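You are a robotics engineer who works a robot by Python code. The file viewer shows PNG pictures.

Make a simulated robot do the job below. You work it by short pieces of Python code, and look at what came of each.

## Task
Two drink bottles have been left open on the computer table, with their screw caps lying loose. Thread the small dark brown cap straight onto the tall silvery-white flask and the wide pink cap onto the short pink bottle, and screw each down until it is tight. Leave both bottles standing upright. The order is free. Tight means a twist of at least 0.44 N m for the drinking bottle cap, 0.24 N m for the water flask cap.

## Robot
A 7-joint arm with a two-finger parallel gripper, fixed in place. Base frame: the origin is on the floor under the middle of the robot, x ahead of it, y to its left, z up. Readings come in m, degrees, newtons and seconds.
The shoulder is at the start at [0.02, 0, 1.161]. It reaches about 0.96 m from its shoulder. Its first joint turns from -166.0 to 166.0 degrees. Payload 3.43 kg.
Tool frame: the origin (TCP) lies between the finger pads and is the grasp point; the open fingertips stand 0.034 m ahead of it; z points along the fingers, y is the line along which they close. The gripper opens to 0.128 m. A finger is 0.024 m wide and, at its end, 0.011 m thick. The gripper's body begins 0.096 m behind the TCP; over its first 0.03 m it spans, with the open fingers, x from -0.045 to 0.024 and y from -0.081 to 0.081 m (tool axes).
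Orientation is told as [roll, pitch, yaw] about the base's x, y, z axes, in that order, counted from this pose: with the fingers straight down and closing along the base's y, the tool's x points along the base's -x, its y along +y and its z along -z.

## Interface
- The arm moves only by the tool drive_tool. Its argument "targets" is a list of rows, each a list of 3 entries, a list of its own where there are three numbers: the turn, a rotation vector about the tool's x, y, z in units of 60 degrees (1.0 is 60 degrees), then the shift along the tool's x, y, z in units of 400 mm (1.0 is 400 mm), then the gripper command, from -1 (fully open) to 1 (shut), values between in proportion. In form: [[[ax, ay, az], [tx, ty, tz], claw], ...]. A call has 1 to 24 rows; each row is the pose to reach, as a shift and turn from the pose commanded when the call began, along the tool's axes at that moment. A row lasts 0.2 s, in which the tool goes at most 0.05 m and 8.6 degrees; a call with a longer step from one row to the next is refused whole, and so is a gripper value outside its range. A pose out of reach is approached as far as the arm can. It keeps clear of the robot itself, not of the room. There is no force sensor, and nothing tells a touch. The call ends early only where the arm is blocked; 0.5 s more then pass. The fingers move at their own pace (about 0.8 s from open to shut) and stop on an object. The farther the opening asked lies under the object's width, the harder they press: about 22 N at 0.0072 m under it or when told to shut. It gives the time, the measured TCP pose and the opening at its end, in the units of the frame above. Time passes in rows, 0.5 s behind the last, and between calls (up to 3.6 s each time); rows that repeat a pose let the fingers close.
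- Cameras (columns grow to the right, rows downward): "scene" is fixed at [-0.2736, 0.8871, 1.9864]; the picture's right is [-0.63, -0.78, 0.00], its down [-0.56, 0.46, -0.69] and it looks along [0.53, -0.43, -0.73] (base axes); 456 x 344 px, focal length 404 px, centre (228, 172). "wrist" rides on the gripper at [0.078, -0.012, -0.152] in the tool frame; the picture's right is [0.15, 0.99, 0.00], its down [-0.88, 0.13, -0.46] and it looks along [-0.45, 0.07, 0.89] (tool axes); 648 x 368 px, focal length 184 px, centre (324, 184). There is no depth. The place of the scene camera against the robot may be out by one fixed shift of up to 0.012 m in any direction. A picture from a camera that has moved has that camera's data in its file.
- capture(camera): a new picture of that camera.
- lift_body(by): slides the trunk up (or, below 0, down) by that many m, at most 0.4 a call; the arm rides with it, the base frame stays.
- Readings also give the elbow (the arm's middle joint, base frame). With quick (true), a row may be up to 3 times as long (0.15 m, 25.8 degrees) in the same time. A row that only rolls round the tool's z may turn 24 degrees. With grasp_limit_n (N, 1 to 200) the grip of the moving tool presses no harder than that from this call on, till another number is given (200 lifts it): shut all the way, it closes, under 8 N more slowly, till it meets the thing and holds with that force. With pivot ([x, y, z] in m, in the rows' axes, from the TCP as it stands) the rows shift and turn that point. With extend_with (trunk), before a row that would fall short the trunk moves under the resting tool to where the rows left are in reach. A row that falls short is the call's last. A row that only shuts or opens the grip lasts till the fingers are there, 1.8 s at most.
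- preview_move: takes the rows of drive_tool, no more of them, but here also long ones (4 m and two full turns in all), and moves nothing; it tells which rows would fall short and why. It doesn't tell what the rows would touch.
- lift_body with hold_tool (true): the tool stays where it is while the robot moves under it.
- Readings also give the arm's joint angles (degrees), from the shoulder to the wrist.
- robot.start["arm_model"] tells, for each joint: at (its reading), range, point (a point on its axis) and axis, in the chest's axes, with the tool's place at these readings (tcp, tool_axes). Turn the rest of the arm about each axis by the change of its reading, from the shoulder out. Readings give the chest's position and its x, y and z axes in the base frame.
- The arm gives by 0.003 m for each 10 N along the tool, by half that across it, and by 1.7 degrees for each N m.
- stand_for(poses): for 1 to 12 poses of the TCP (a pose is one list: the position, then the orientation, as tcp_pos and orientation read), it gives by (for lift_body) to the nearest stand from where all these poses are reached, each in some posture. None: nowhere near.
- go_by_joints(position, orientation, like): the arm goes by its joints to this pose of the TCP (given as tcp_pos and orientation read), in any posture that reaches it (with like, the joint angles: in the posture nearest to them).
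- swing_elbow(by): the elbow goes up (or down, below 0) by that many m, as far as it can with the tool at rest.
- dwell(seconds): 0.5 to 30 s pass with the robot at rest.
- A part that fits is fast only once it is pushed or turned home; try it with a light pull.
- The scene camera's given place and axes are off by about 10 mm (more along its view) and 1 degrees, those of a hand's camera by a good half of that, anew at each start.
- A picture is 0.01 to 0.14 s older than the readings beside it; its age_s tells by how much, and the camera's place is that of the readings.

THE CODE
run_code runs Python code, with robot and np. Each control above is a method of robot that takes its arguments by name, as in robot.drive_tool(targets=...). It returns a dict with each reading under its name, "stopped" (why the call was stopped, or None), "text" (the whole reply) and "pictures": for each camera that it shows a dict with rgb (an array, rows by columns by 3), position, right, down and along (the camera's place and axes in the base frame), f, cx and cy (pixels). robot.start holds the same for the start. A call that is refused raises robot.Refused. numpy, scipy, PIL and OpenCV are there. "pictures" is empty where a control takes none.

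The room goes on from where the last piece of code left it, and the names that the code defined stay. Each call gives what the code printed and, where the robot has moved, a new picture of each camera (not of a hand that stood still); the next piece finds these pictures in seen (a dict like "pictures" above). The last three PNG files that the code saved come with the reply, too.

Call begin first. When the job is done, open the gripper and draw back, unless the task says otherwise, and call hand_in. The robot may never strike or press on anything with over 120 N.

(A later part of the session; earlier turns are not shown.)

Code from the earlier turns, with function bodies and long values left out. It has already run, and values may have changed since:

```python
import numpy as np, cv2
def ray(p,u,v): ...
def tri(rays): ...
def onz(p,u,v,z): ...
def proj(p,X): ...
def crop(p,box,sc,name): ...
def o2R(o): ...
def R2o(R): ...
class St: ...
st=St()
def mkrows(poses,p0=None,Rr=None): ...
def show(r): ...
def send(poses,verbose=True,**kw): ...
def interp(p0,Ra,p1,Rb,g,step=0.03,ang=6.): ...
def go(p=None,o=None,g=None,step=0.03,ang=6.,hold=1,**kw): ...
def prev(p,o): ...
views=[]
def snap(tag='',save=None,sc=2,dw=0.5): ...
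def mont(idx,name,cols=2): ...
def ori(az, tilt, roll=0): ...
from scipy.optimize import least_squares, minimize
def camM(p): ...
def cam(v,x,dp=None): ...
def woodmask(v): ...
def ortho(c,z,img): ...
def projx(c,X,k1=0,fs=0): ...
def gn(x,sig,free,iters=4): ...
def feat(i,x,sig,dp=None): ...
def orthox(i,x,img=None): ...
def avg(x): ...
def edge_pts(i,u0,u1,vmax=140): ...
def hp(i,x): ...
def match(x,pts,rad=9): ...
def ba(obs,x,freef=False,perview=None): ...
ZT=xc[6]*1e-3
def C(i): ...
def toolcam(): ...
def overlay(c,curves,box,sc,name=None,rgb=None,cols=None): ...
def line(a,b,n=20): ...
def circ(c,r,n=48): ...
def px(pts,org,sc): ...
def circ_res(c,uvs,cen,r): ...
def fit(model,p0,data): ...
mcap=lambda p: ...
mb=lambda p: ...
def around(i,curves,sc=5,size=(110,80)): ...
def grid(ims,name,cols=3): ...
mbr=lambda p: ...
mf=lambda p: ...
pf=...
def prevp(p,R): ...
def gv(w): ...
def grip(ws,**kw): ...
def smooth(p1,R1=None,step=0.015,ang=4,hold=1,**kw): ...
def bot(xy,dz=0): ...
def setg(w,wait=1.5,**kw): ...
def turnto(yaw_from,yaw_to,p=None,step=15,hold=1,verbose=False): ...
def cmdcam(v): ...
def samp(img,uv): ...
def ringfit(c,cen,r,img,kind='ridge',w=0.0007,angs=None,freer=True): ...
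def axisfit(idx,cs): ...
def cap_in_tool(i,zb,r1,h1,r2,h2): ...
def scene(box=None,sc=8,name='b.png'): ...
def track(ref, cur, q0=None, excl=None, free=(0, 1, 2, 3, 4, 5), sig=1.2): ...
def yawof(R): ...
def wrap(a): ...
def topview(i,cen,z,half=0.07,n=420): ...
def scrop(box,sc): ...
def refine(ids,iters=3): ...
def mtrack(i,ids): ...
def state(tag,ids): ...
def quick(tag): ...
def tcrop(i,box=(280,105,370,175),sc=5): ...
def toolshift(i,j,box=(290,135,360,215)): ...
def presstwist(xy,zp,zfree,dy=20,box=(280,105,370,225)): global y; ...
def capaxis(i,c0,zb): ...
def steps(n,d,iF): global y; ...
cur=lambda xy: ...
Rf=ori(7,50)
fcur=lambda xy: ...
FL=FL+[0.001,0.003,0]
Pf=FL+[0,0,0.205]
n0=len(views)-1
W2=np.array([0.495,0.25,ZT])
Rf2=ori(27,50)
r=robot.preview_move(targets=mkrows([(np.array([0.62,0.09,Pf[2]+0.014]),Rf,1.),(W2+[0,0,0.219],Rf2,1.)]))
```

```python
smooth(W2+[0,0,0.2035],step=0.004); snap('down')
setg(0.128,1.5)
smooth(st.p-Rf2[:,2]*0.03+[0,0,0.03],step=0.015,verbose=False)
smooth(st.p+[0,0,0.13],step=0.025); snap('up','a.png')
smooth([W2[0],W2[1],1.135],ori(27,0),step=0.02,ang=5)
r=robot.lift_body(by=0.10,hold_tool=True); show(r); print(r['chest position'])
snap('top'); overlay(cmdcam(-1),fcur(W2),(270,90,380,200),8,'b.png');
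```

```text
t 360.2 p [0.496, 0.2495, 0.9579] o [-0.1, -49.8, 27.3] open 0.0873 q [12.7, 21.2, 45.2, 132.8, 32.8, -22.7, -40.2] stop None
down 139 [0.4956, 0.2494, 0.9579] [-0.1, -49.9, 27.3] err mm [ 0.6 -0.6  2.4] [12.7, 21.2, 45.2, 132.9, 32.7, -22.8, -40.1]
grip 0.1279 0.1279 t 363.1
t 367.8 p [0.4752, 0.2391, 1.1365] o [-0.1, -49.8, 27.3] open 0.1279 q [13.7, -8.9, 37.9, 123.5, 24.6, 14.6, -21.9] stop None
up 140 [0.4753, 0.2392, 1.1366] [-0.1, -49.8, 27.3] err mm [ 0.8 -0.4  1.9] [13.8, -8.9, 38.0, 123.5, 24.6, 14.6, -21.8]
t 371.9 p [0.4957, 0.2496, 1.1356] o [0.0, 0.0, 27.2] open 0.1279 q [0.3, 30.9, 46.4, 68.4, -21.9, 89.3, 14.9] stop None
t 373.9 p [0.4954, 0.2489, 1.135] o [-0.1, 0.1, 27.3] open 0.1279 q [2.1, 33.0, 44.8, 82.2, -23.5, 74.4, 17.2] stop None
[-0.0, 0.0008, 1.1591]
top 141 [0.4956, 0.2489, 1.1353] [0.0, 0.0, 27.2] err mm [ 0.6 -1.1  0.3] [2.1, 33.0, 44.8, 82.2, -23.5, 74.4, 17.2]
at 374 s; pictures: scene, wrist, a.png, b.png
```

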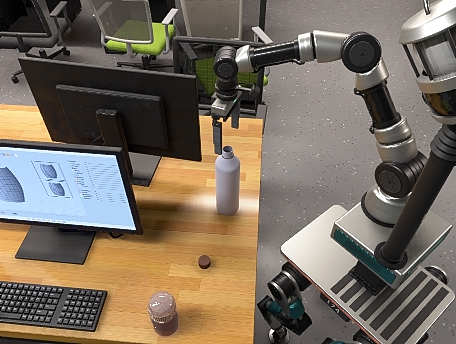

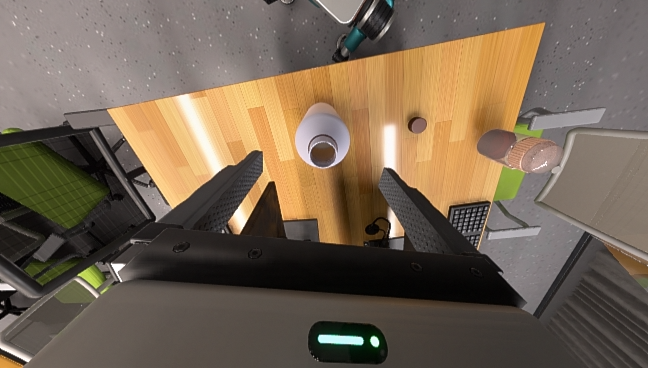

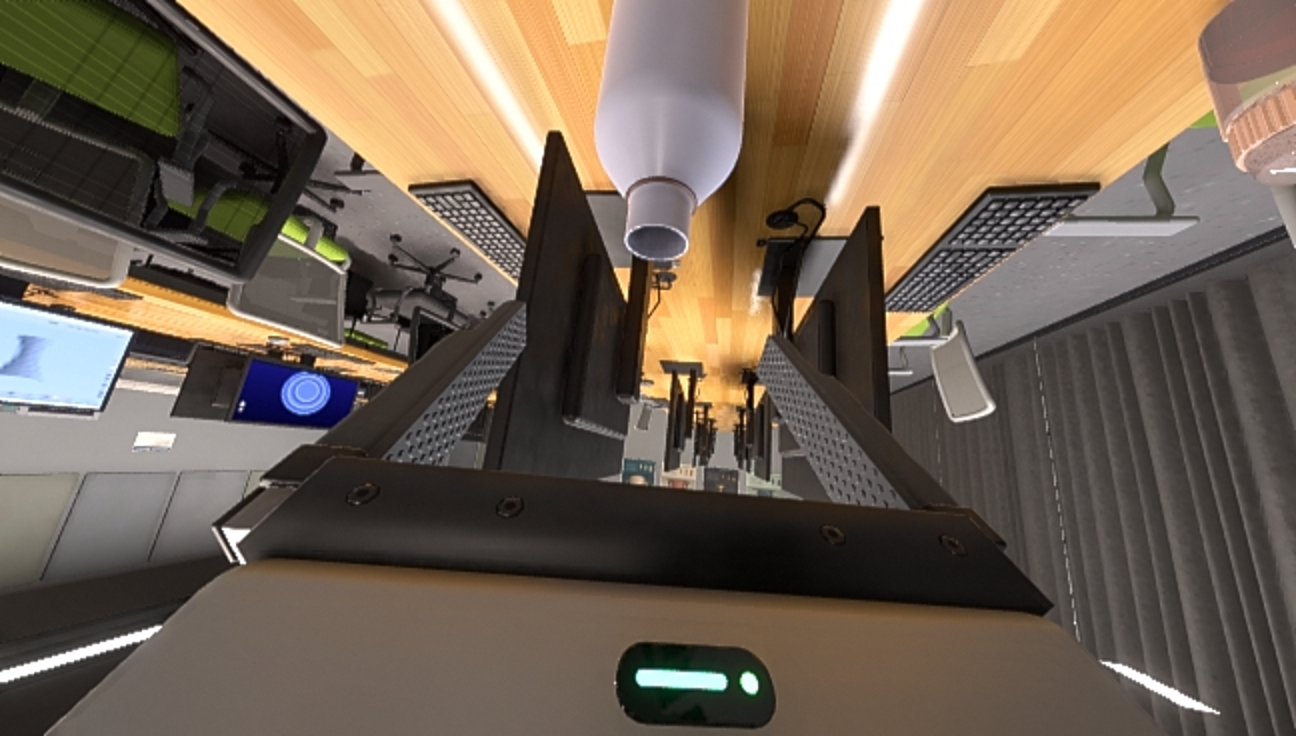

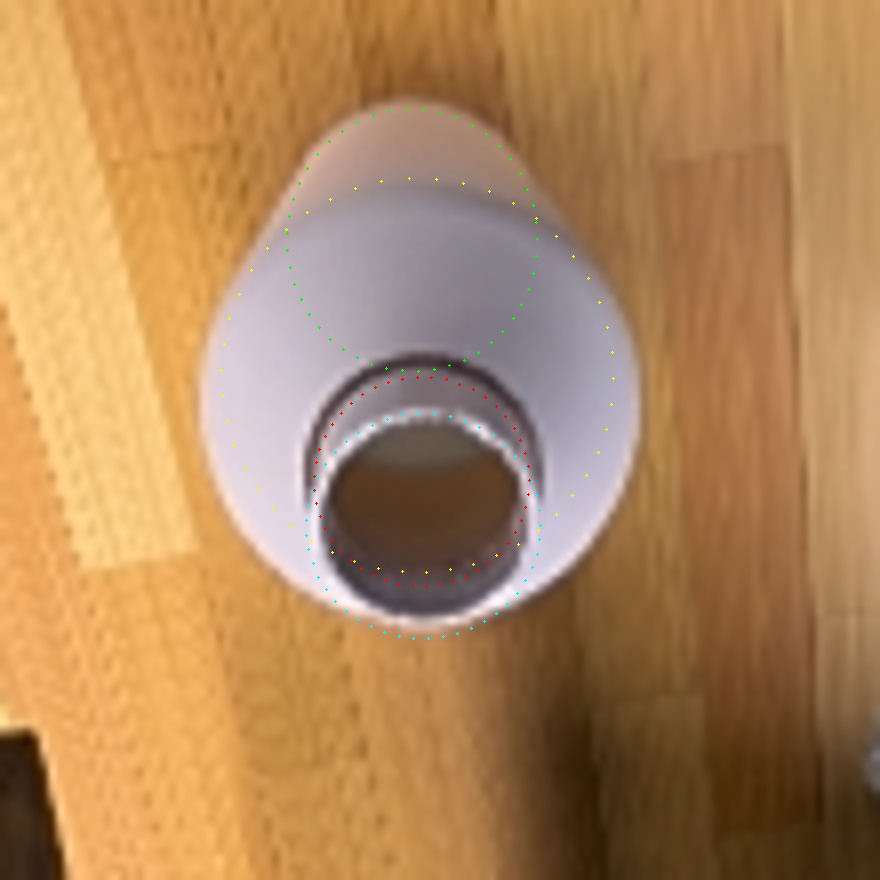

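```python
W2c=np.array([0.4935,0.2492]); ZR=ZT+0.3085
smooth([W2c[0],W2c[1],1.105],verbose=False); y=27
i0=len(views); cs=[]
for y2 in (27,-50,-130,27,110,190):
    turnto(y,y2); y=y2; snap('m%d'%y)
    c,r,q=ringfit(cmdcam(-1),[W2c[0],W2c[1],ZR],0.0165,views[-1]['rgb'][...,2].astype(float),'out',w=0.0006); cs.append(c); print('  ',c,r,q,(st.R.T@(c-st.p))[:2]*1e3)
FID=list(range(i0,i0+6)); sol=axisfit(FID,cs); FP=sol[:2].copy()
grid([overlay(cmdcam(i),[circ(c,0.0165)],(290,125,360,195),8) for i,c in zip(FID,cs)],'a.png',3)
```

```text
m27 142 [0.4948, 0.2483, 1.105] [0.0, 0.0, 27.2] err mm [ 1.3 -0.9  0. ] [2.0, 33.9, 43.8, 85.7, -24.3, 70.1, 18.1]
   [0.4937 0.2488 1.0605] 0.016587963759484084 9.335308034509268 [ 0.0234 -0.4089]
m-50 143 [0.4928, 0.2474, 1.1056] [-0.1, 0.0, -50.1] err mm [-0.7 -1.8  0.6] [-8.7, 30.0, 27.1, 85.8, -14.3, 67.8, 88.1]
   [0.4943 0.2483 1.0605] 0.016535700101417427 9.300418583538157 [-1.1803  0.0069]
m-130 144 [0.4924, 0.247, 1.1046] [-0.1, -0.2, -130.1] err mm [-1.1 -2.2 -0.4] [-19.7, 28.2, 11.1, 85.7, -5.6, 66.9, 161.8]
   [0.4936 0.2488 1.0605] 0.01666030748626334 9.207563131614693 [-0.2596  0.3074]
m27 145 [0.4924, 0.248, 1.105] [0.0, 0.0, 27.0] err mm [-1.1 -1.2  0. ] [1.7, 34.0, 43.4, 85.9, -24.1, 69.8, 18.1]
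   [0.4939 0.2481 1.0605] 0.016668608852783966 9.430128338319761 [ 0.1567 -1.1098]
m110 146 [0.493, 0.2466, 1.1052] [0.0, -0.1, 109.8] err mm [-0.5 -2.6  0.2] [11.4, 41.5, 61.5, 86.0, -37.1, 74.8, -55.9]
   [0.4933 0.2494 1.0605] 0.016684857251432685 9.462015476906696 [-0.1966  0.0939]
m190 147 [0.4945, 0.2486, 1.1056] [-0.1, 0.1, -169.9] err mm [ 1.  -0.6  0.6] [16.5, 51.3, 76.7, 85.7, -50.1, 82.3, -128.3]
   [0.4928 0.2484 1.0605] 0.01657577211410403 9.11035961652301 [-0.813   0.6403]
axis [0.4936 0.2486] tool-frame bias mm [-0.3873 -0.0342] res [ 0.2518 -0.0446 -0.4853  0.0161 -0.2878 -0.4433  0.0523  0.6404  0.1111 -0.3419  0.3579  0.1732]
at 389 s; pictures: scene, wrist, a.png
```

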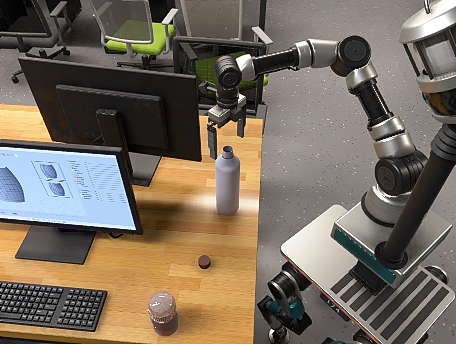

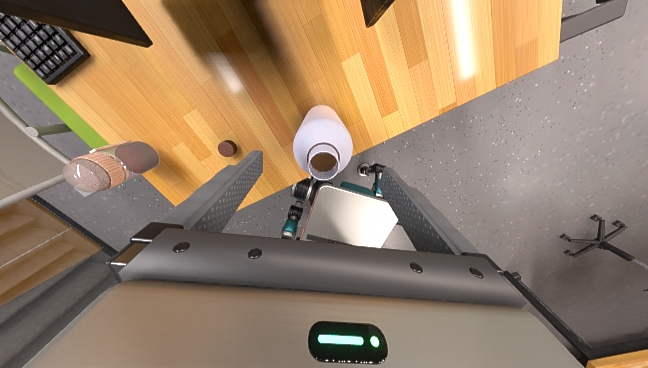

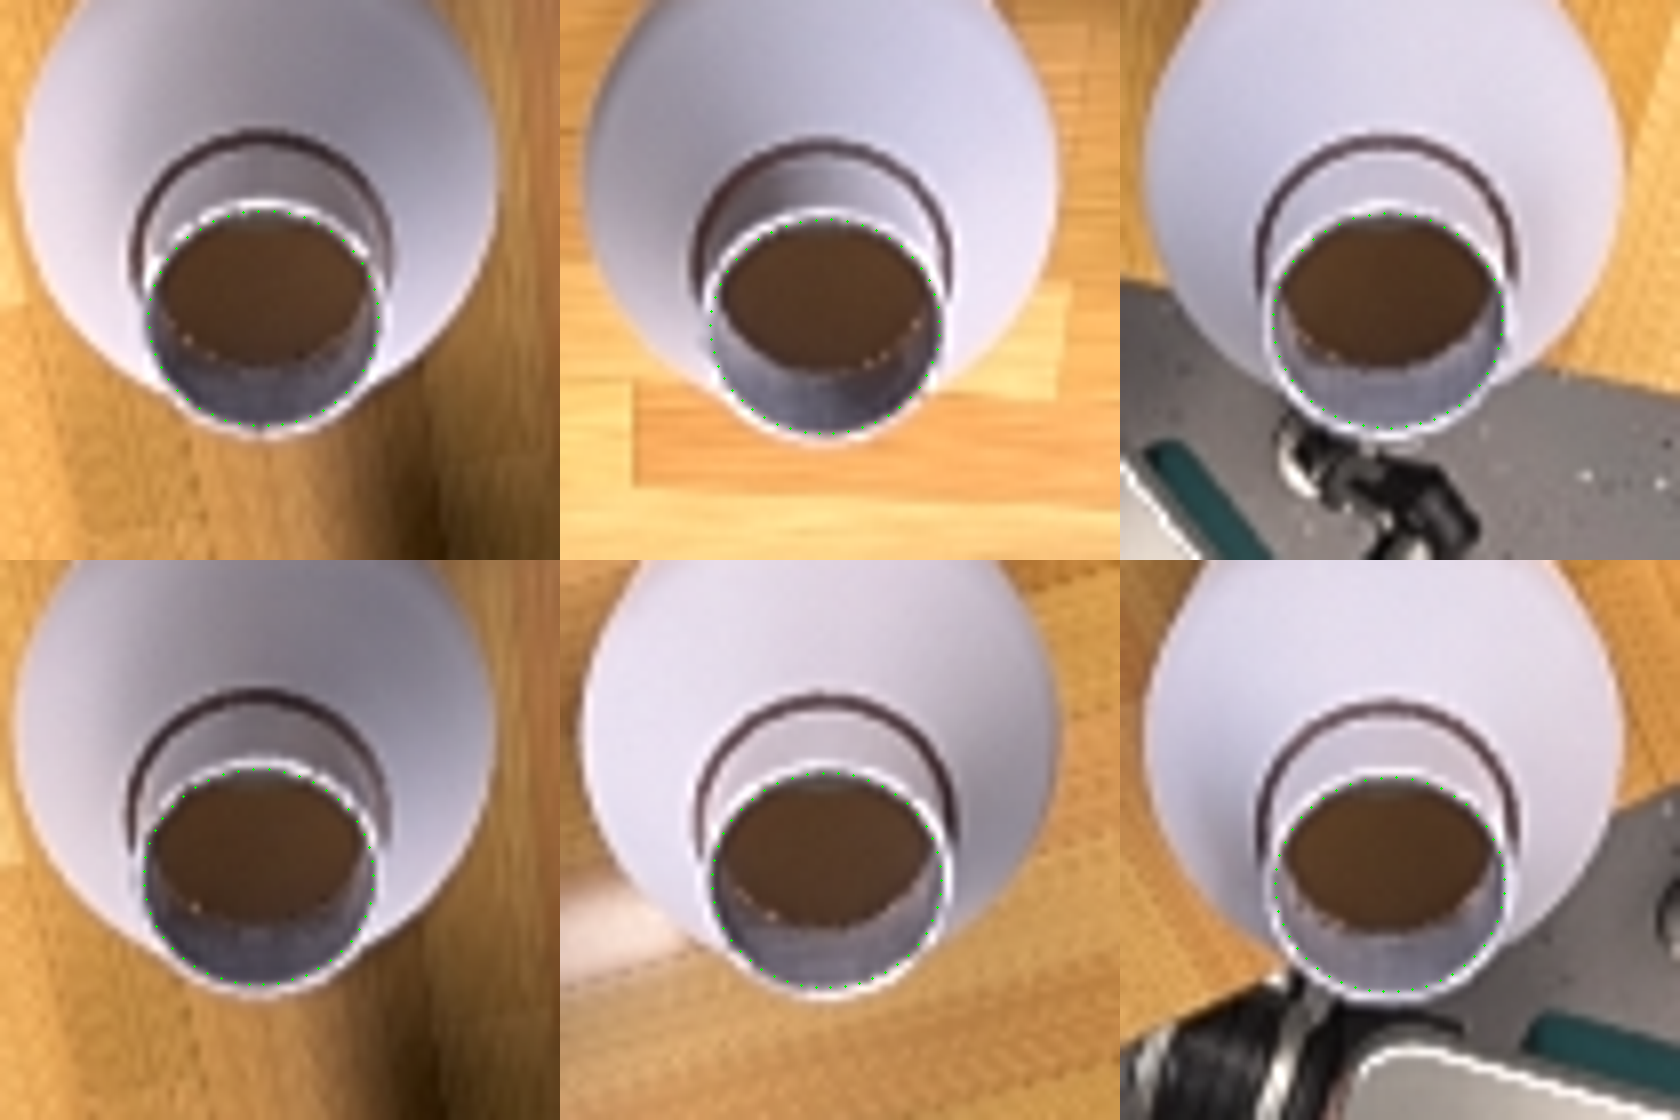

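```python
smooth([FP[0],FP[1],1.135],verbose=False)
smooth([0.35,0.47,1.135],ori(200,0),step=0.03,verbose=False); y=200
smooth([0.35,0.47,0.83],step=0.03)
i0=len(views); cs=[]
def browncap(i,c0,z):
    c,r,q=ringfit(cmdcam(i),[c0[0],c0[1],z],0.0203,views[i]['rgb'][...,2].astype(float),'in',w=0.0006)
    p,R=views[i]['cmd']; print('  ',c,r,q,(R.T@(c-p))[:2]*1e3); return c
for y2 in (200,110,20,200):
    turnto(y,y2); y=y2; snap('m%d'%y); cs.append(browncap(-1,[0.35,0.47],ZT+0.024))
sol=axisfit(range(i0,i0+4),cs); CP2=sol[:2].copy()
grid([overlay(cmdcam(i),[circ(c,0.0203)],(295,125,355,185),7) for i,c in zip(range(i0,i0+4),cs)],'a.png',4)
```

```text
t 397.0 p [0.3505, 0.4709, 0.8291] o [0.1, 0.0, -160.1] open 0.1279 q [-21.6, 74.3, 56.7, 82.6, -67.4, 60.9, -106.3] stop None
m200 148 [0.3505, 0.4708, 0.8292] [0.2, 0.0, -160.1] err mm [ 0.5  0.8 -0.8] [-21.6, 74.3, 56.7, 82.7, -67.5, 60.9, -106.3]
   [0.3528 0.4709 0.776 ] 0.019763627443821572 3.943266661266234 [2.9145 0.1414]
m110 149 [0.3515, 0.4689, 0.8295] [0.1, -0.1, 109.9] err mm [ 1.5 -1.1 -0.5] [-26.9, 68.1, 45.1, 82.7, -55.3, 53.0, -21.5]
   [0.3506 0.4705 0.776 ] 0.019728446508181913 4.859316835986891 [-0.2974 -0.7773]
m20 150 [0.3516, 0.4696, 0.8302] [-0.1, -0.2, 19.7] err mm [ 1.6 -0.4  0.2] [-36.1, 61.1, 29.0, 83.1, -36.8, 45.3, 59.0]
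   [0.3497 0.4703 0.776 ] 0.019570572295982254 4.914891804238591 [0.2085 0.435 ]
m200 151 [0.3495, 0.4682, 0.8297] [0.3, -0.3, -160.1] err mm [-0.5 -1.8 -0.3] [-21.4, 74.4, 56.6, 82.8, -67.4, 60.8, -106.4]
   [0.3524 0.4721 0.776 ] 0.019823780215123377 4.08040250367122 [ 2.9559 -1.2109]
axis [0.351  0.4712] tool-frame bias mm [1.3206 0.1853] res [-0.5196  0.6442  0.612  -0.619   0.0035  0.6155 -0.096  -0.6407]
at 406 s; pictures: scene, wrist, a.png
```

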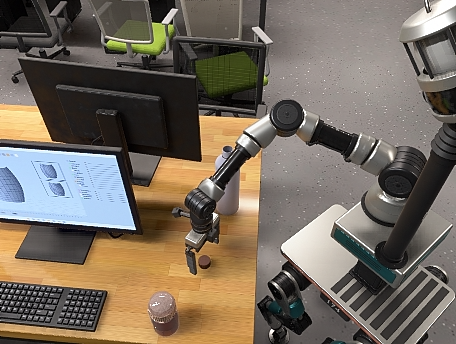

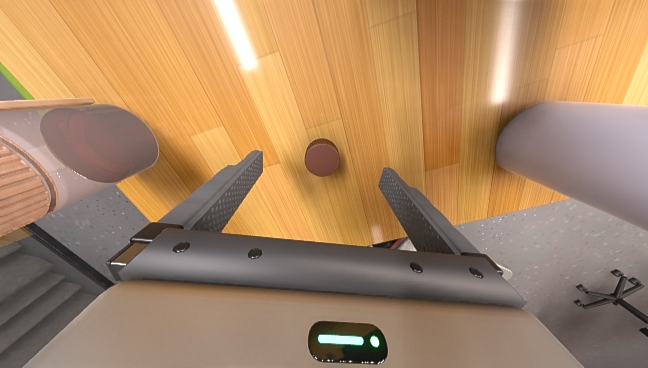

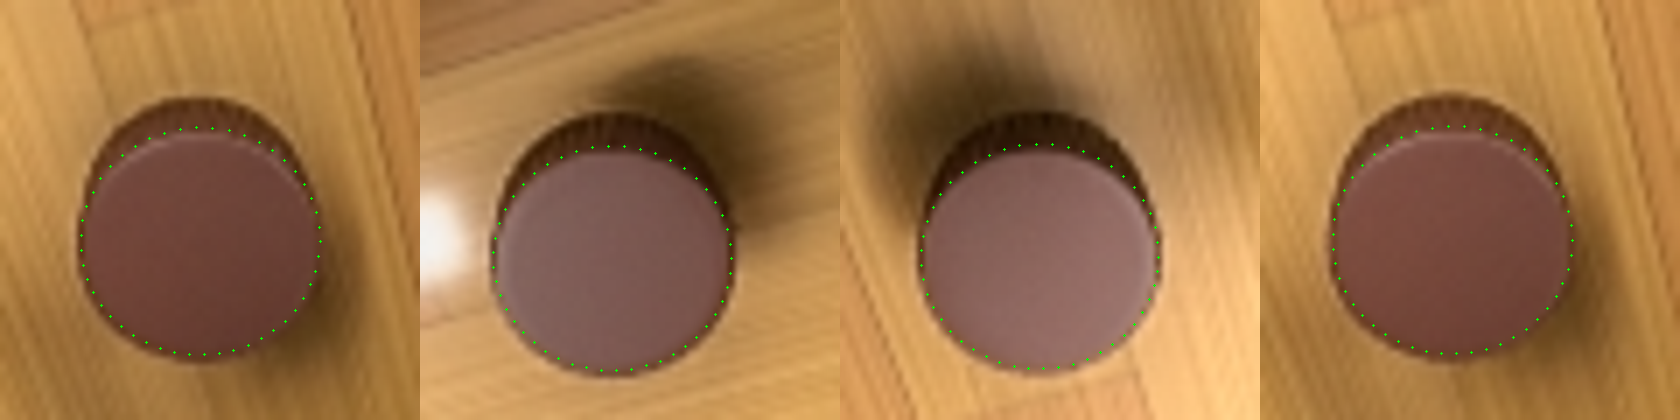

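```python
def sil(i,c0,zb,angs_skip=0):
    p,R=views[i]['cmd']; c=cmdcam(i); yw=yawof(R); im=views[i]['rgb'][...,0].astype(float)
    far=np.radians(np.arange(-70+angs_skip,71-angs_skip,3)+yw); near=far+np.pi
    def sc(q):
        cc=np.array([c0[0]+q[0]*1e-3,c0[1]+q[1]*1e-3,0]); rr=0.0206+q[2]*1e-3; v=[]
        for t,z in((far,zb+0.024),(near,zb+0.0005)):
            U=np.c_[np.cos(t),np.sin(t),0*t]; g=lambda d:samp(im,proj(c,cc+[0,0,z]+U*(rr+d))); v.append(np.sqrt(abs(g(0.0006)-g(-0.0006))+1))
        return -np.mean(v)
    b=min((minimize(sc,[a,b,0],method='Nelder-Mead',options=dict(initial_simplex=np.array([a,b,0])+np.vstack([np.zeros(3),np.eye(3)*0.7]),xatol=0.01)) for a in(-1.5,0,1.5) for b in(-1.5,0,1.5)),key=lambda s_:s_.fun)
    cc=np.array([c0[0]+b.x[0]*1e-3,c0[1]+b.x[1]*1e-3,zb]); print('  sil',cc,'r',20.6+b.x[2],'tool mm',(R.T@(cc-p))[:2]*1e3); return cc
cs=[sil(i,CP2,ZT) for i in range(i0,i0+4)]; sol=axisfit(range(i0,i0+4),cs); CP2=sol[:2].copy()
setg(0.065,0.5)
smooth([CP2[0],CP2[1],0.7905],step=0.012); snap('pre'); c=sil(-1,CP2,ZT)
overlay(cmdcam(-1),[circ(c,0.0206),circ(c+[0,0,0.024],0.0206)],(280,125,370,205),9,'a.png');
```

```text
sil [0.3517 0.4705 0.752 ] r 20.84480998113216 tool mm [1.8131 0.081 ]
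  sil [0.3501 0.4714 0.752 ] r 20.95456964798935 tool mm [-1.228  -0.5802]
  sil [0.3504 0.4708 0.752 ] r 20.82072402681249 tool mm [-0.6777  0.5664]
  sil [0.3513 0.4719 0.752 ] r 20.99710137184199 tool mm [ 1.843  -1.3841]
axis [0.3508 0.4713] tool-frame bias mm [0.3703 0.196 ] res [-0.5162  0.6645  0.6175 -0.5015 -0.058   0.5595 -0.0433 -0.7225]
grip 0.0648 0.0648 t 407.4
t 409.2 p [0.3523, 0.469, 0.788] o [0.4, -0.3, -160.1] open 0.0648 q [-22.7, 78.5, 54.7, 80.4, -69.9, 58.6, -106.3] stop None
pre 152 [0.3522, 0.4691, 0.7879] [0.3, -0.3, -160.1] err mm [ 1.4 -2.2 -2.6] [-22.8, 78.5, 54.7, 80.4, -69.9, 58.6, -106.2]
  sil [0.35   0.4714 0.752 ] r 21.271017856518668 tool mm [-0.681  -0.3471]
at 410 s; pictures: scene, wrist, a.png
```

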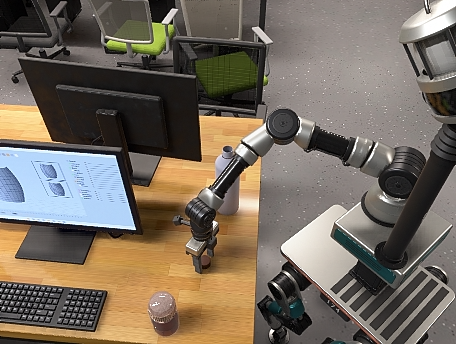

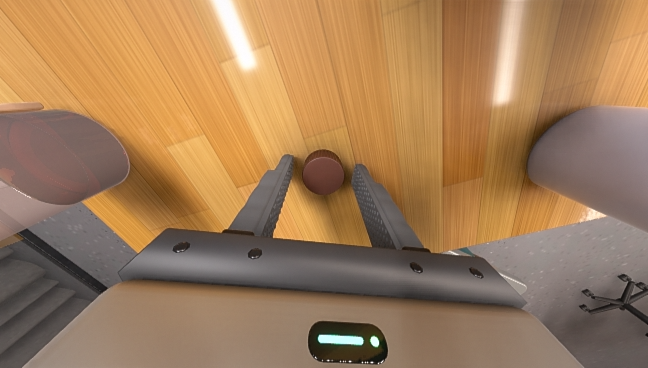

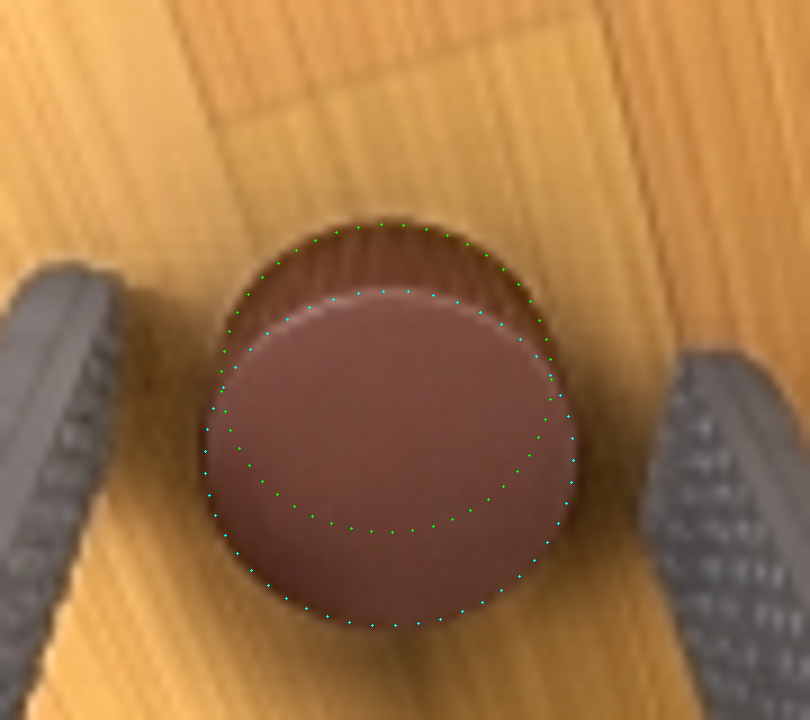

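```python
go([CP2[0],CP2[1],0.792],verbose=False); snap('pre2'); sil(-1,CP2,ZT)
setg(0.0,2.5); snap('g'); sil(-1,CP2,ZT,15); iG=len(views)-1
print('camera-implied z',(C(-1)['position']-cmdcam(-1)['position'])*1e3)
smooth([CP2[0],CP2[1],1.135],step=0.035,verbose=False)
smooth([FP[0],FP[1],1.135],ori(195,0),step=0.03,verbose=False); y=195
smooth([FP[0],FP[1],1.110],step=0.01); snap('hover'); iH=len(views)-1
grid([tcrop(iG,(275,105,375,205),8),overlay(cmdcam(-1),[circ([FP[0],FP[1],ZT+0.283],0.0205),circ([FP[0],FP[1],ZT+0.24],0.0445)],(275,105,375,205),8)],'a.png',2)
scene((200,115,260,185),12);
```

```text
pre2 153 [0.3514, 0.4697, 0.7898] [0.3, -0.3, -160.1] err mm [ 0.6 -1.6 -2.2] [-22.7, 78.3, 54.7, 80.5, -69.8, 58.7, -106.3]
  sil [0.3503 0.4716 0.752 ] r 21.165644905361887 tool mm [-0.3696 -0.4818]
grip 0.0405 0.0405 t 414.1
g 154 [0.3513, 0.4697, 0.7898] [0.3, -0.3, -160.1] err mm [ 0.5 -1.6 -2.2] [-22.7, 78.3, 54.7, 80.5, -69.8, 58.7, -106.3]
  sil [0.3505 0.4711 0.752 ] r 21.09653323998388 tool mm [-0.348  0.077]
camera-implied z [ 0.7753 -1.3093 -3.2142]
t 422.5 p [0.4942, 0.2482, 1.111] o [0.0, 0.1, -164.7] open 0.0405 q [16.6, 51.4, 77.5, 85.3, -50.3, 83.2, -133.3] stop None
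hover 155 [0.4941, 0.2481, 1.1108] [0.0, 0.1, -164.7] err mm [ 0.5 -0.5  0.8] [16.7, 51.4, 77.5, 85.4, -50.2, 83.1, -133.3]
at 423 s; pictures: scene, wrist, a.png, b.png
```

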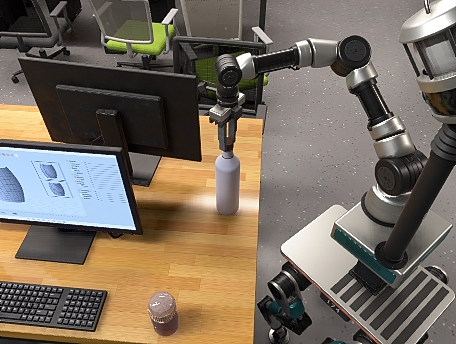

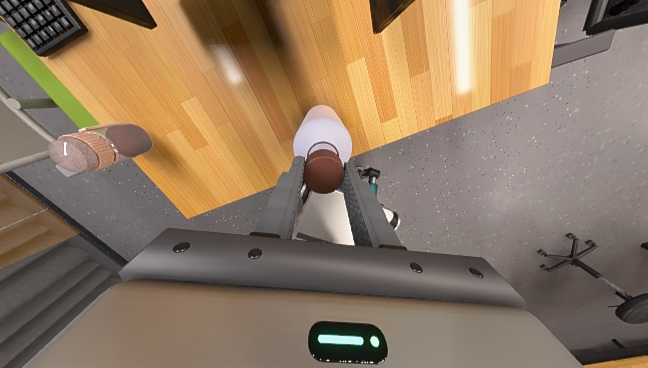

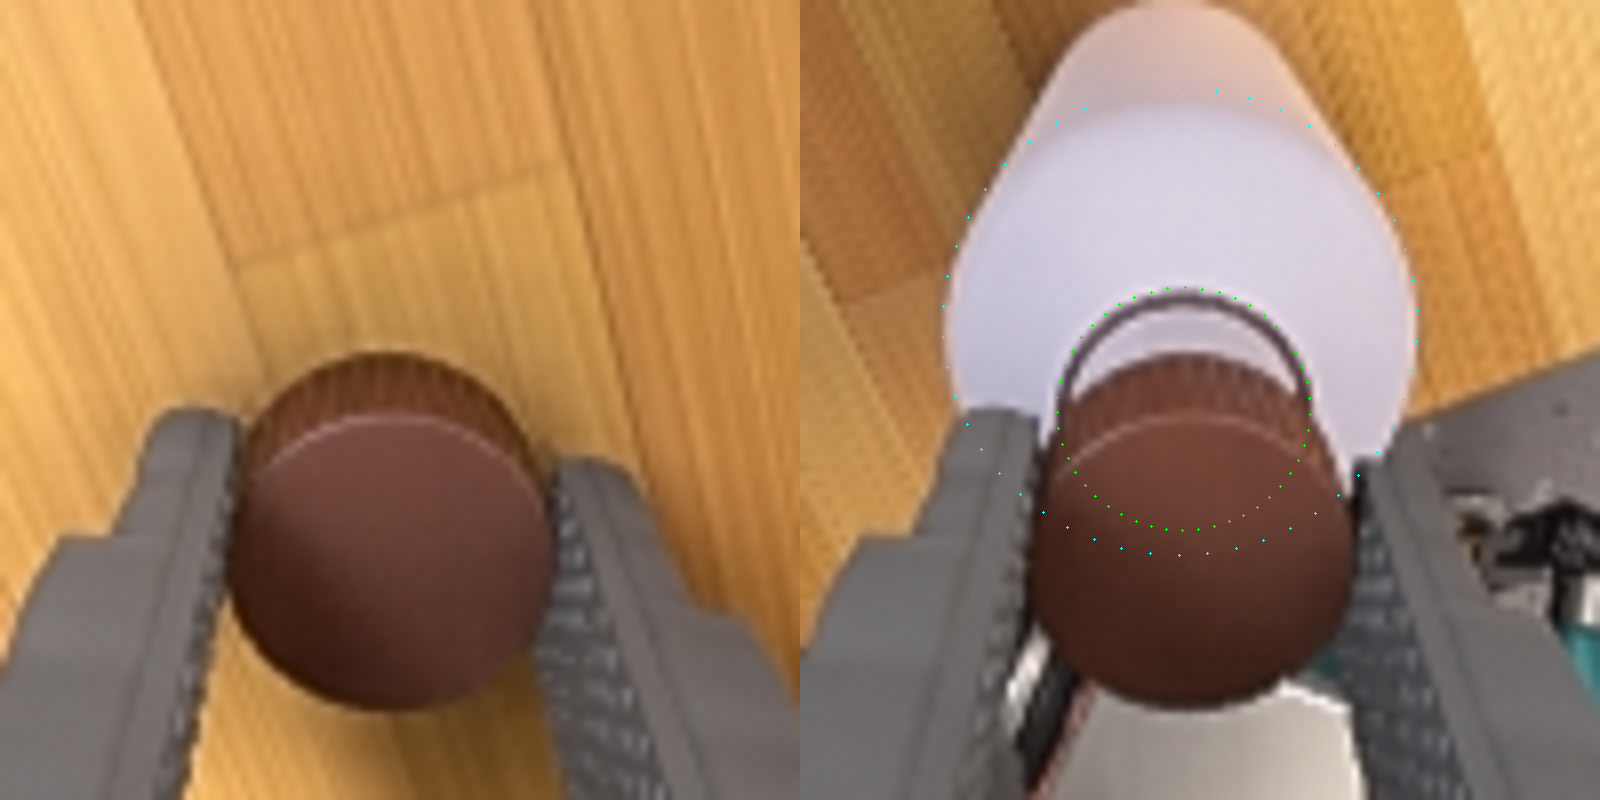

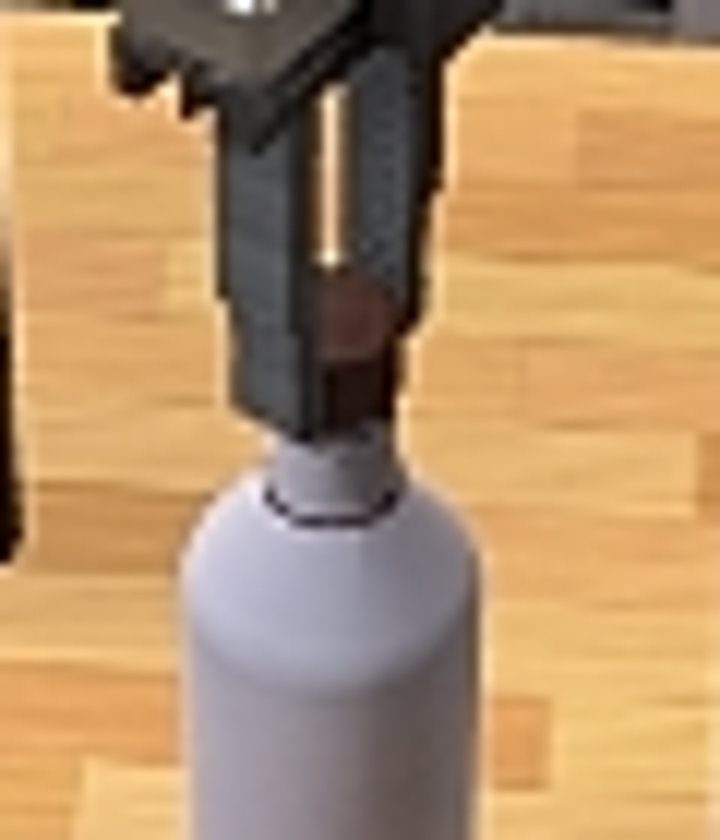

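```python
for z in (1.102,1.098,1.095,1.092,1.089,1.086,1.083,1.080,1.077,1.074):
    go([FP[0],FP[1],z],verbose=False,hold=1); snap('z%.3f'%z); q=track(iH,-1); print('   vis',q)
    if q[2]>1.6: break
grid([tcrop(iH,(275,105,375,205),8),overlay(cmdcam(-1),[circ([FP[0],FP[1],ZT+0.283],0.0205),circ([FP[0],FP[1],ZT+0.24],0.0445)],(275,105,375,205),8)],'a.png',2)
scene((200,115,260,185),12);
```

```text
z1.102 156 [0.4955, 0.2481, 1.1011] [0.0, 0.1, -164.7] err mm [ 1.9 -0.5 -0.9] [16.6, 51.8, 77.0, 86.1, -50.7, 82.1, -133.0]
   vis [ 0.382   0.2981 -0.5833 -0.0318  0.0675  0.0173]
z1.098 157 [0.4938, 0.2467, 1.0983] [0.0, 0.1, -164.7] err mm [ 0.2 -1.9  0.3] [16.8, 52.0, 76.8, 86.7, -50.8, 81.6, -132.8]
   vis [-0.4753 -0.7434 -0.7206 -0.0129  0.0413  0.0267]
z1.095 158 [0.4941, 0.2471, 1.0955] [0.0, 0.1, -164.7] err mm [ 0.5 -1.5  0.5] [17.0, 52.7, 77.5, 87.0, -51.8, 81.8, -132.3]
   vis [-0.6087 -0.8118 -0.7809  0.0036  0.0025  0.0417]
z1.092 159 [0.4937, 0.2462, 1.0904] [0.0, 0.1, -164.7] err mm [ 0.1 -2.4 -1.6] [17.0, 52.9, 77.2, 87.3, -51.9, 81.4, -132.1]
   vis [-0.6602 -0.8436 -1.6319 -0.0067  0.0141  0.0268]
z1.089 160 [0.4939, 0.2471, 1.0869] [0.0, 0.1, -164.7] err mm [ 0.3 -1.5 -2.1] [17.1, 53.1, 77.1, 87.6, -52.1, 81.1, -132.1]
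   vis [-0.3372 -1.4355 -1.4868 -0.008   0.0469  0.0258]
z1.086 161 [0.4943, 0.2453, 1.0855] [0.0, 0.0, -164.7] err mm [ 0.7 -3.3 -0.5] [16.9, 53.3, 76.8, 87.6, -52.3, 80.8, -132.0]
   vis [-0.022  -0.8436 -1.5956 -0.0207  0.0442  0.0281]
z1.083 162 [0.4956, 0.2477, 1.0818] [0.0, 0.0, -164.8] err mm [ 2.  -0.9 -1.2] [16.7, 53.6, 76.5, 87.6, -52.4, 80.6, -131.9]
   vis [ 0.3864 -0.0835 -2.2172 -0.0472  0.1162  0.0051]
z1.080 163 [0.4936, 0.2473, 1.0814] [-0.1, 0.2, -164.9] err mm [ 0.  -1.3  1.4] [16.9, 53.5, 76.6, 88.0, -52.5, 80.2, -131.8]
   vis [-0.21   -0.2596  0.7117  0.1116 -0.018   0.0034]
z1.077 164 [0.4935, 0.247, 1.0813] [0.0, 0.2, -164.8] err mm [-0.1 -1.6  4.3] [16.9, 53.5, 76.5, 88.0, -52.5, 80.2, -131.8]
   vis [-0.3877 -0.6337  3.6207  0.0422 -0.1334  0.0996]
at 433 s; pictures: scene, wrist, a.png, b.png
```

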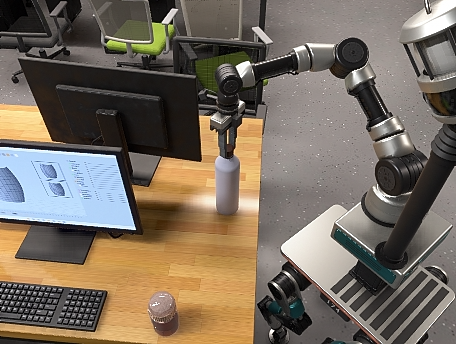

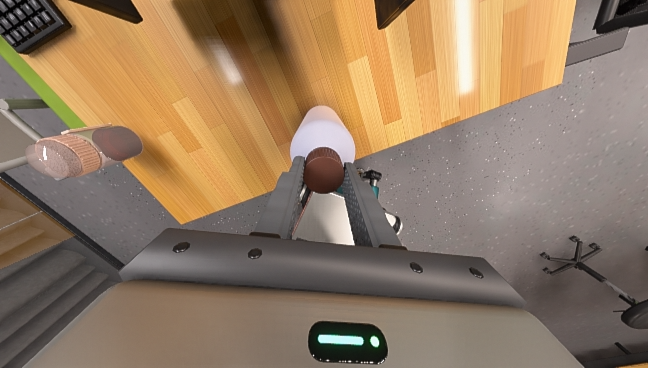

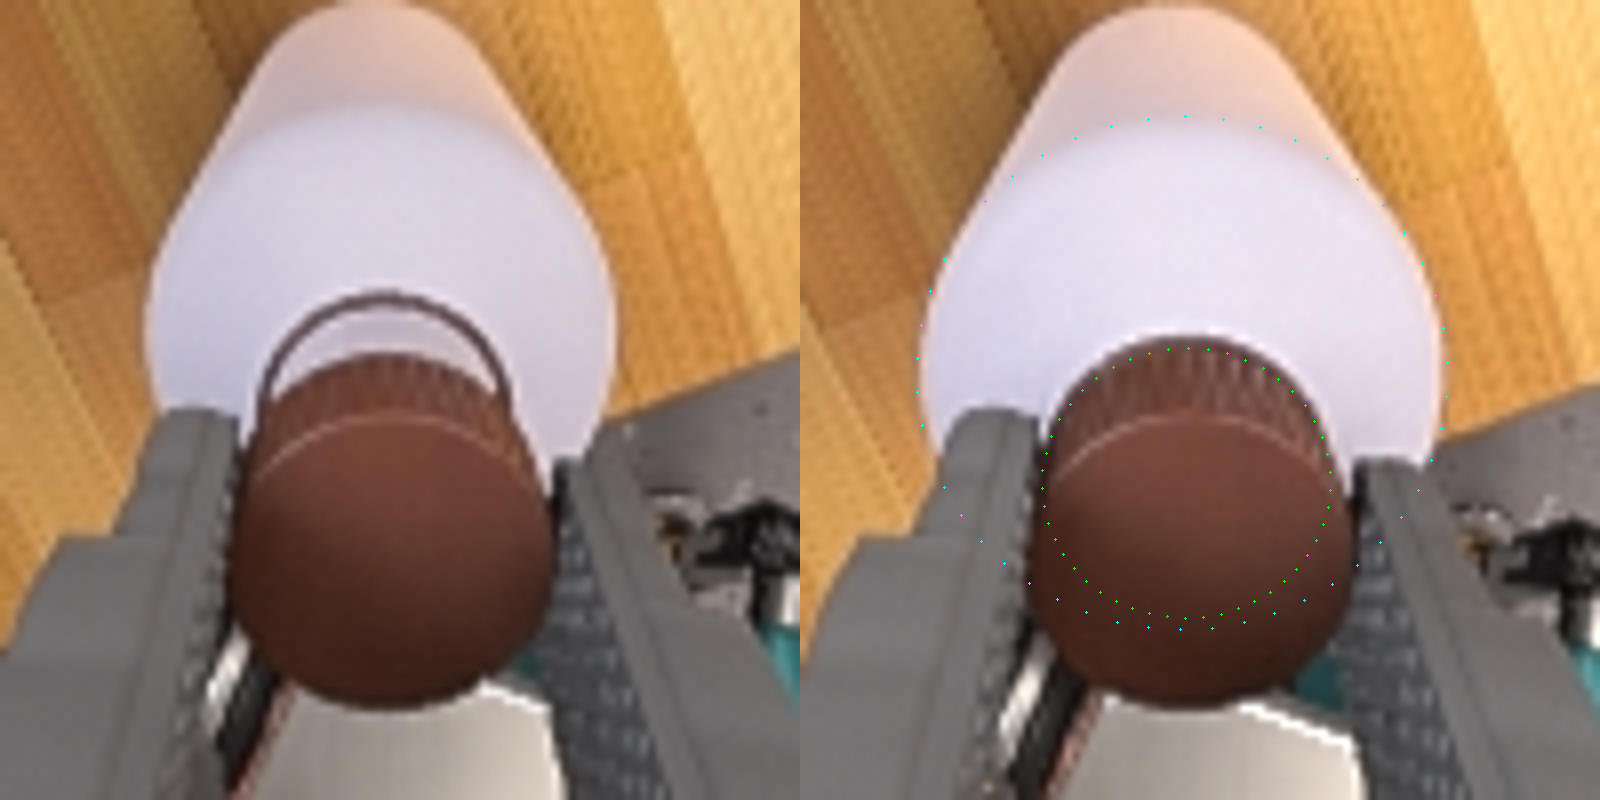

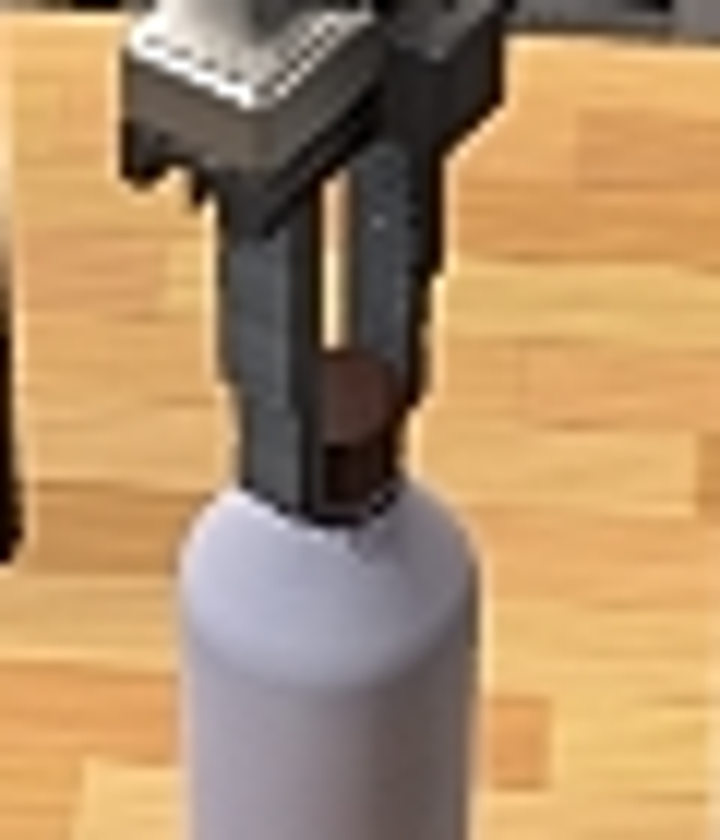

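```python
go([FP[0],FP[1],1.0755],verbose=False)
ims=[]
for k in range(8):
    turnto(y,y-40,[FP[0],FP[1],1.0755-0.0004*(k+1)],step=7); y-=40
    e=quick('t%d'%y); ims.append(tcrop(-1,(280,100,370,200),4))
    if e>0.75: break
grid(ims,'a.png',4)
```

```text
t155 165 [0.4945, 0.247, 1.0802] [-0.1, 0.1, 155.1] err mm [ 0.9 -1.6  5.1] [14.4, 48.5, 69.1, 87.5, -46.2, 76.3, -95.5]
    yaw 155.0 err 0.10 dz 5.1 open 0.0408
t115 166 [0.4942, 0.2473, 1.0797] [0.0, 0.2, 115.4] err mm [ 0.6 -1.3  5. ] [11.3, 43.7, 61.3, 87.7, -39.6, 72.5, -59.7]
    yaw 115.0 err 0.40 dz 5.0 open 0.0408
t75 167 [0.4937, 0.2476, 1.0797] [-0.1, 0.1, 75.1] err mm [ 0.1 -1.   5.4] [7.5, 39.6, 53.5, 87.8, -33.4, 69.5, -23.4]
    yaw 75.0 err 0.10 dz 5.4 open 0.0408
t35 168 [0.4938, 0.2491, 1.0792] [-0.2, 0.0, 35.0] err mm [0.2 0.5 5.3] [2.9, 36.7, 45.2, 87.6, -27.5, 67.4, 12.5]
    yaw 35.0 err 0.00 dz 5.3 open 0.0408
t-5 169 [0.4937, 0.2487, 1.0788] [0.1, 0.0, -4.9] err mm [0.1 0.1 5.3] [-3.0, 33.6, 35.4, 87.9, -20.7, 65.1, 47.6]
    yaw -5.0 err 0.10 dz 5.3 open 0.0408
t-45 170 [0.494, 0.2464, 1.0786] [0.3, -0.3, -45.0] err mm [ 0.4 -2.2  5.5] [-8.2, 31.4, 27.4, 88.4, -15.8, 63.7, 84.1]
    yaw -45.0 err 0.00 dz 5.5 open 0.0408
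t-85 171 [0.4929, 0.2482, 1.0784] [0.1, -0.2, -84.8] err mm [-0.7 -0.4  5.7] [-15.0, 30.3, 17.9, 88.1, -10.2, 63.2, 119.9]
    yaw -85.0 err 0.20 dz 5.7 open 0.0408
t-125 172 [0.4938, 0.2462, 1.0776] [0.3, 0.0, -124.8] err mm [ 0.2 -2.4  5.3] [-20.1, 29.6, 10.5, 88.1, -6.0, 62.8, 156.8]
    yaw -125.0 err 0.20 dz 5.3 open 0.0408
at 451 s; pictures: scene, wrist, a.png
```

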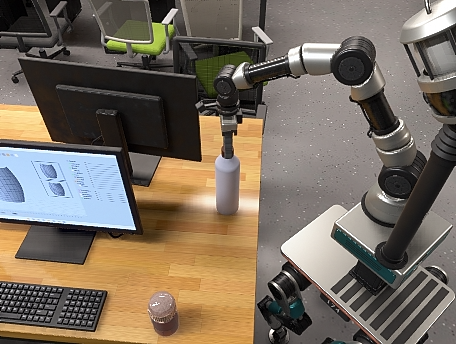

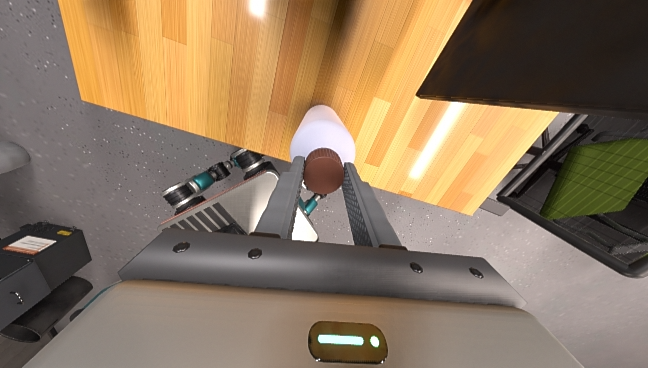

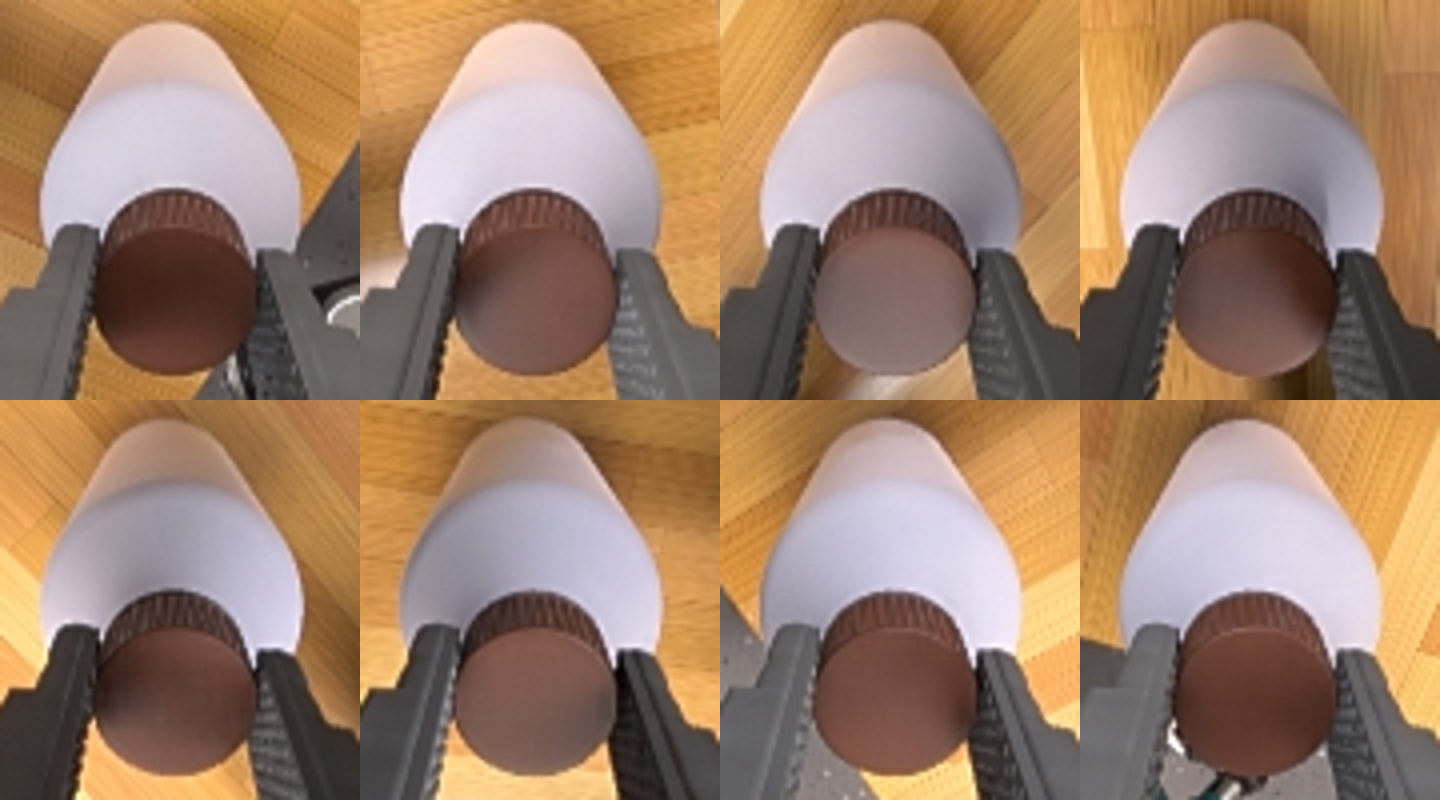

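```python
go([FP[0],FP[1],1.078],verbose=False); quick('unl')
setg(0.065,0.8)
go([FP[0],FP[1],1.080],verbose=False)
ZB=1.0776-0.0378
def sil2(i,c0,zb):
    c,r,q=ringfit(cmdcam(i),[c0[0],c0[1],zb+0.024],0.0206,views[i]['rgb'][...,0].astype(float),'abs',w=0.0006,angs=np.arange(-100,101,3)+yawof(views[i]['cmd'][1]),freer=False)
    p,R=views[i]['cmd']; print('  ',c,(R.T@(c-p))[:2]*1e3); return c
i0=len(views); cs=[]
for y2 in (-125,-20,85,190):
    turnto(y,y2); y=y2; snap('m%d'%y); cs.append(sil(-1,FP,ZB))
sol=axisfit(range(i0,i0+4),cs)
grid([overlay(cmdcam(i),[circ(c,0.0208),circ(c+[0,0,.024],0.0208)],(290,130,360,200),6) for i,c in zip(range(i0,i0+4),cs)],'a.png',4)
```

```text
unl 173 [0.4937, 0.2464, 1.0775] [0.2, 0.0, -125.1] err mm [ 0.1 -2.2 -0.5] [-20.2, 29.5, 10.4, 88.1, -5.9, 62.9, 157.0]
    yaw -125.0 err -0.10 dz -0.5 open 0.0408
grip 0.0648 0.0648 t 453.5
m-125 174 [0.4946, 0.2484, 1.0812] [0.2, 0.0, -125.1] err mm [ 1.  -0.2  1.2] [-20.2, 29.5, 10.4, 87.7, -5.9, 63.2, 157.0]
  sil [0.4928 0.2491 1.0398] r 21.392505856562526 tool mm [-0.0601 -0.9222]
m-20 175 [0.4961, 0.2477, 1.0797] [-0.2, -0.1, -19.8] err mm [ 2.5 -0.9 -0.3] [-5.7, 32.5, 31.5, 87.6, -18.3, 65.1, 60.7]
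  sil [0.4927 0.2482 1.0398] r 21.431301824718904 tool mm [ 0.6323 -0.7089]
m85 176 [0.4937, 0.246, 1.08] [0.0, -0.2, 84.9] err mm [ 0.1 -2.6  0. ] [8.7, 40.1, 54.9, 88.1, -34.1, 69.8, -33.0]
  sil [0.4935 0.2491 1.0398] r 21.61506359198231 tool mm [-0.4859  0.0578]
m190 177 [0.4944, 0.2482, 1.0807] [0.1, -0.2, -170.2] err mm [ 0.8 -0.4  0.7] [16.3, 52.9, 75.3, 87.6, -51.6, 79.9, -127.1]
  sil [0.4937 0.2485 1.0398] r 21.32984368533466 tool mm [0.0739 0.129 ]
axis [0.4932 0.2487] tool-frame bias mm [ 0.085  -0.3229] res [ 0.2036 -0.1738  0.2757  0.2266 -0.0411 -0.5508 -0.4382  0.498 ]
at 462 s; pictures: scene, wrist, a.png
```

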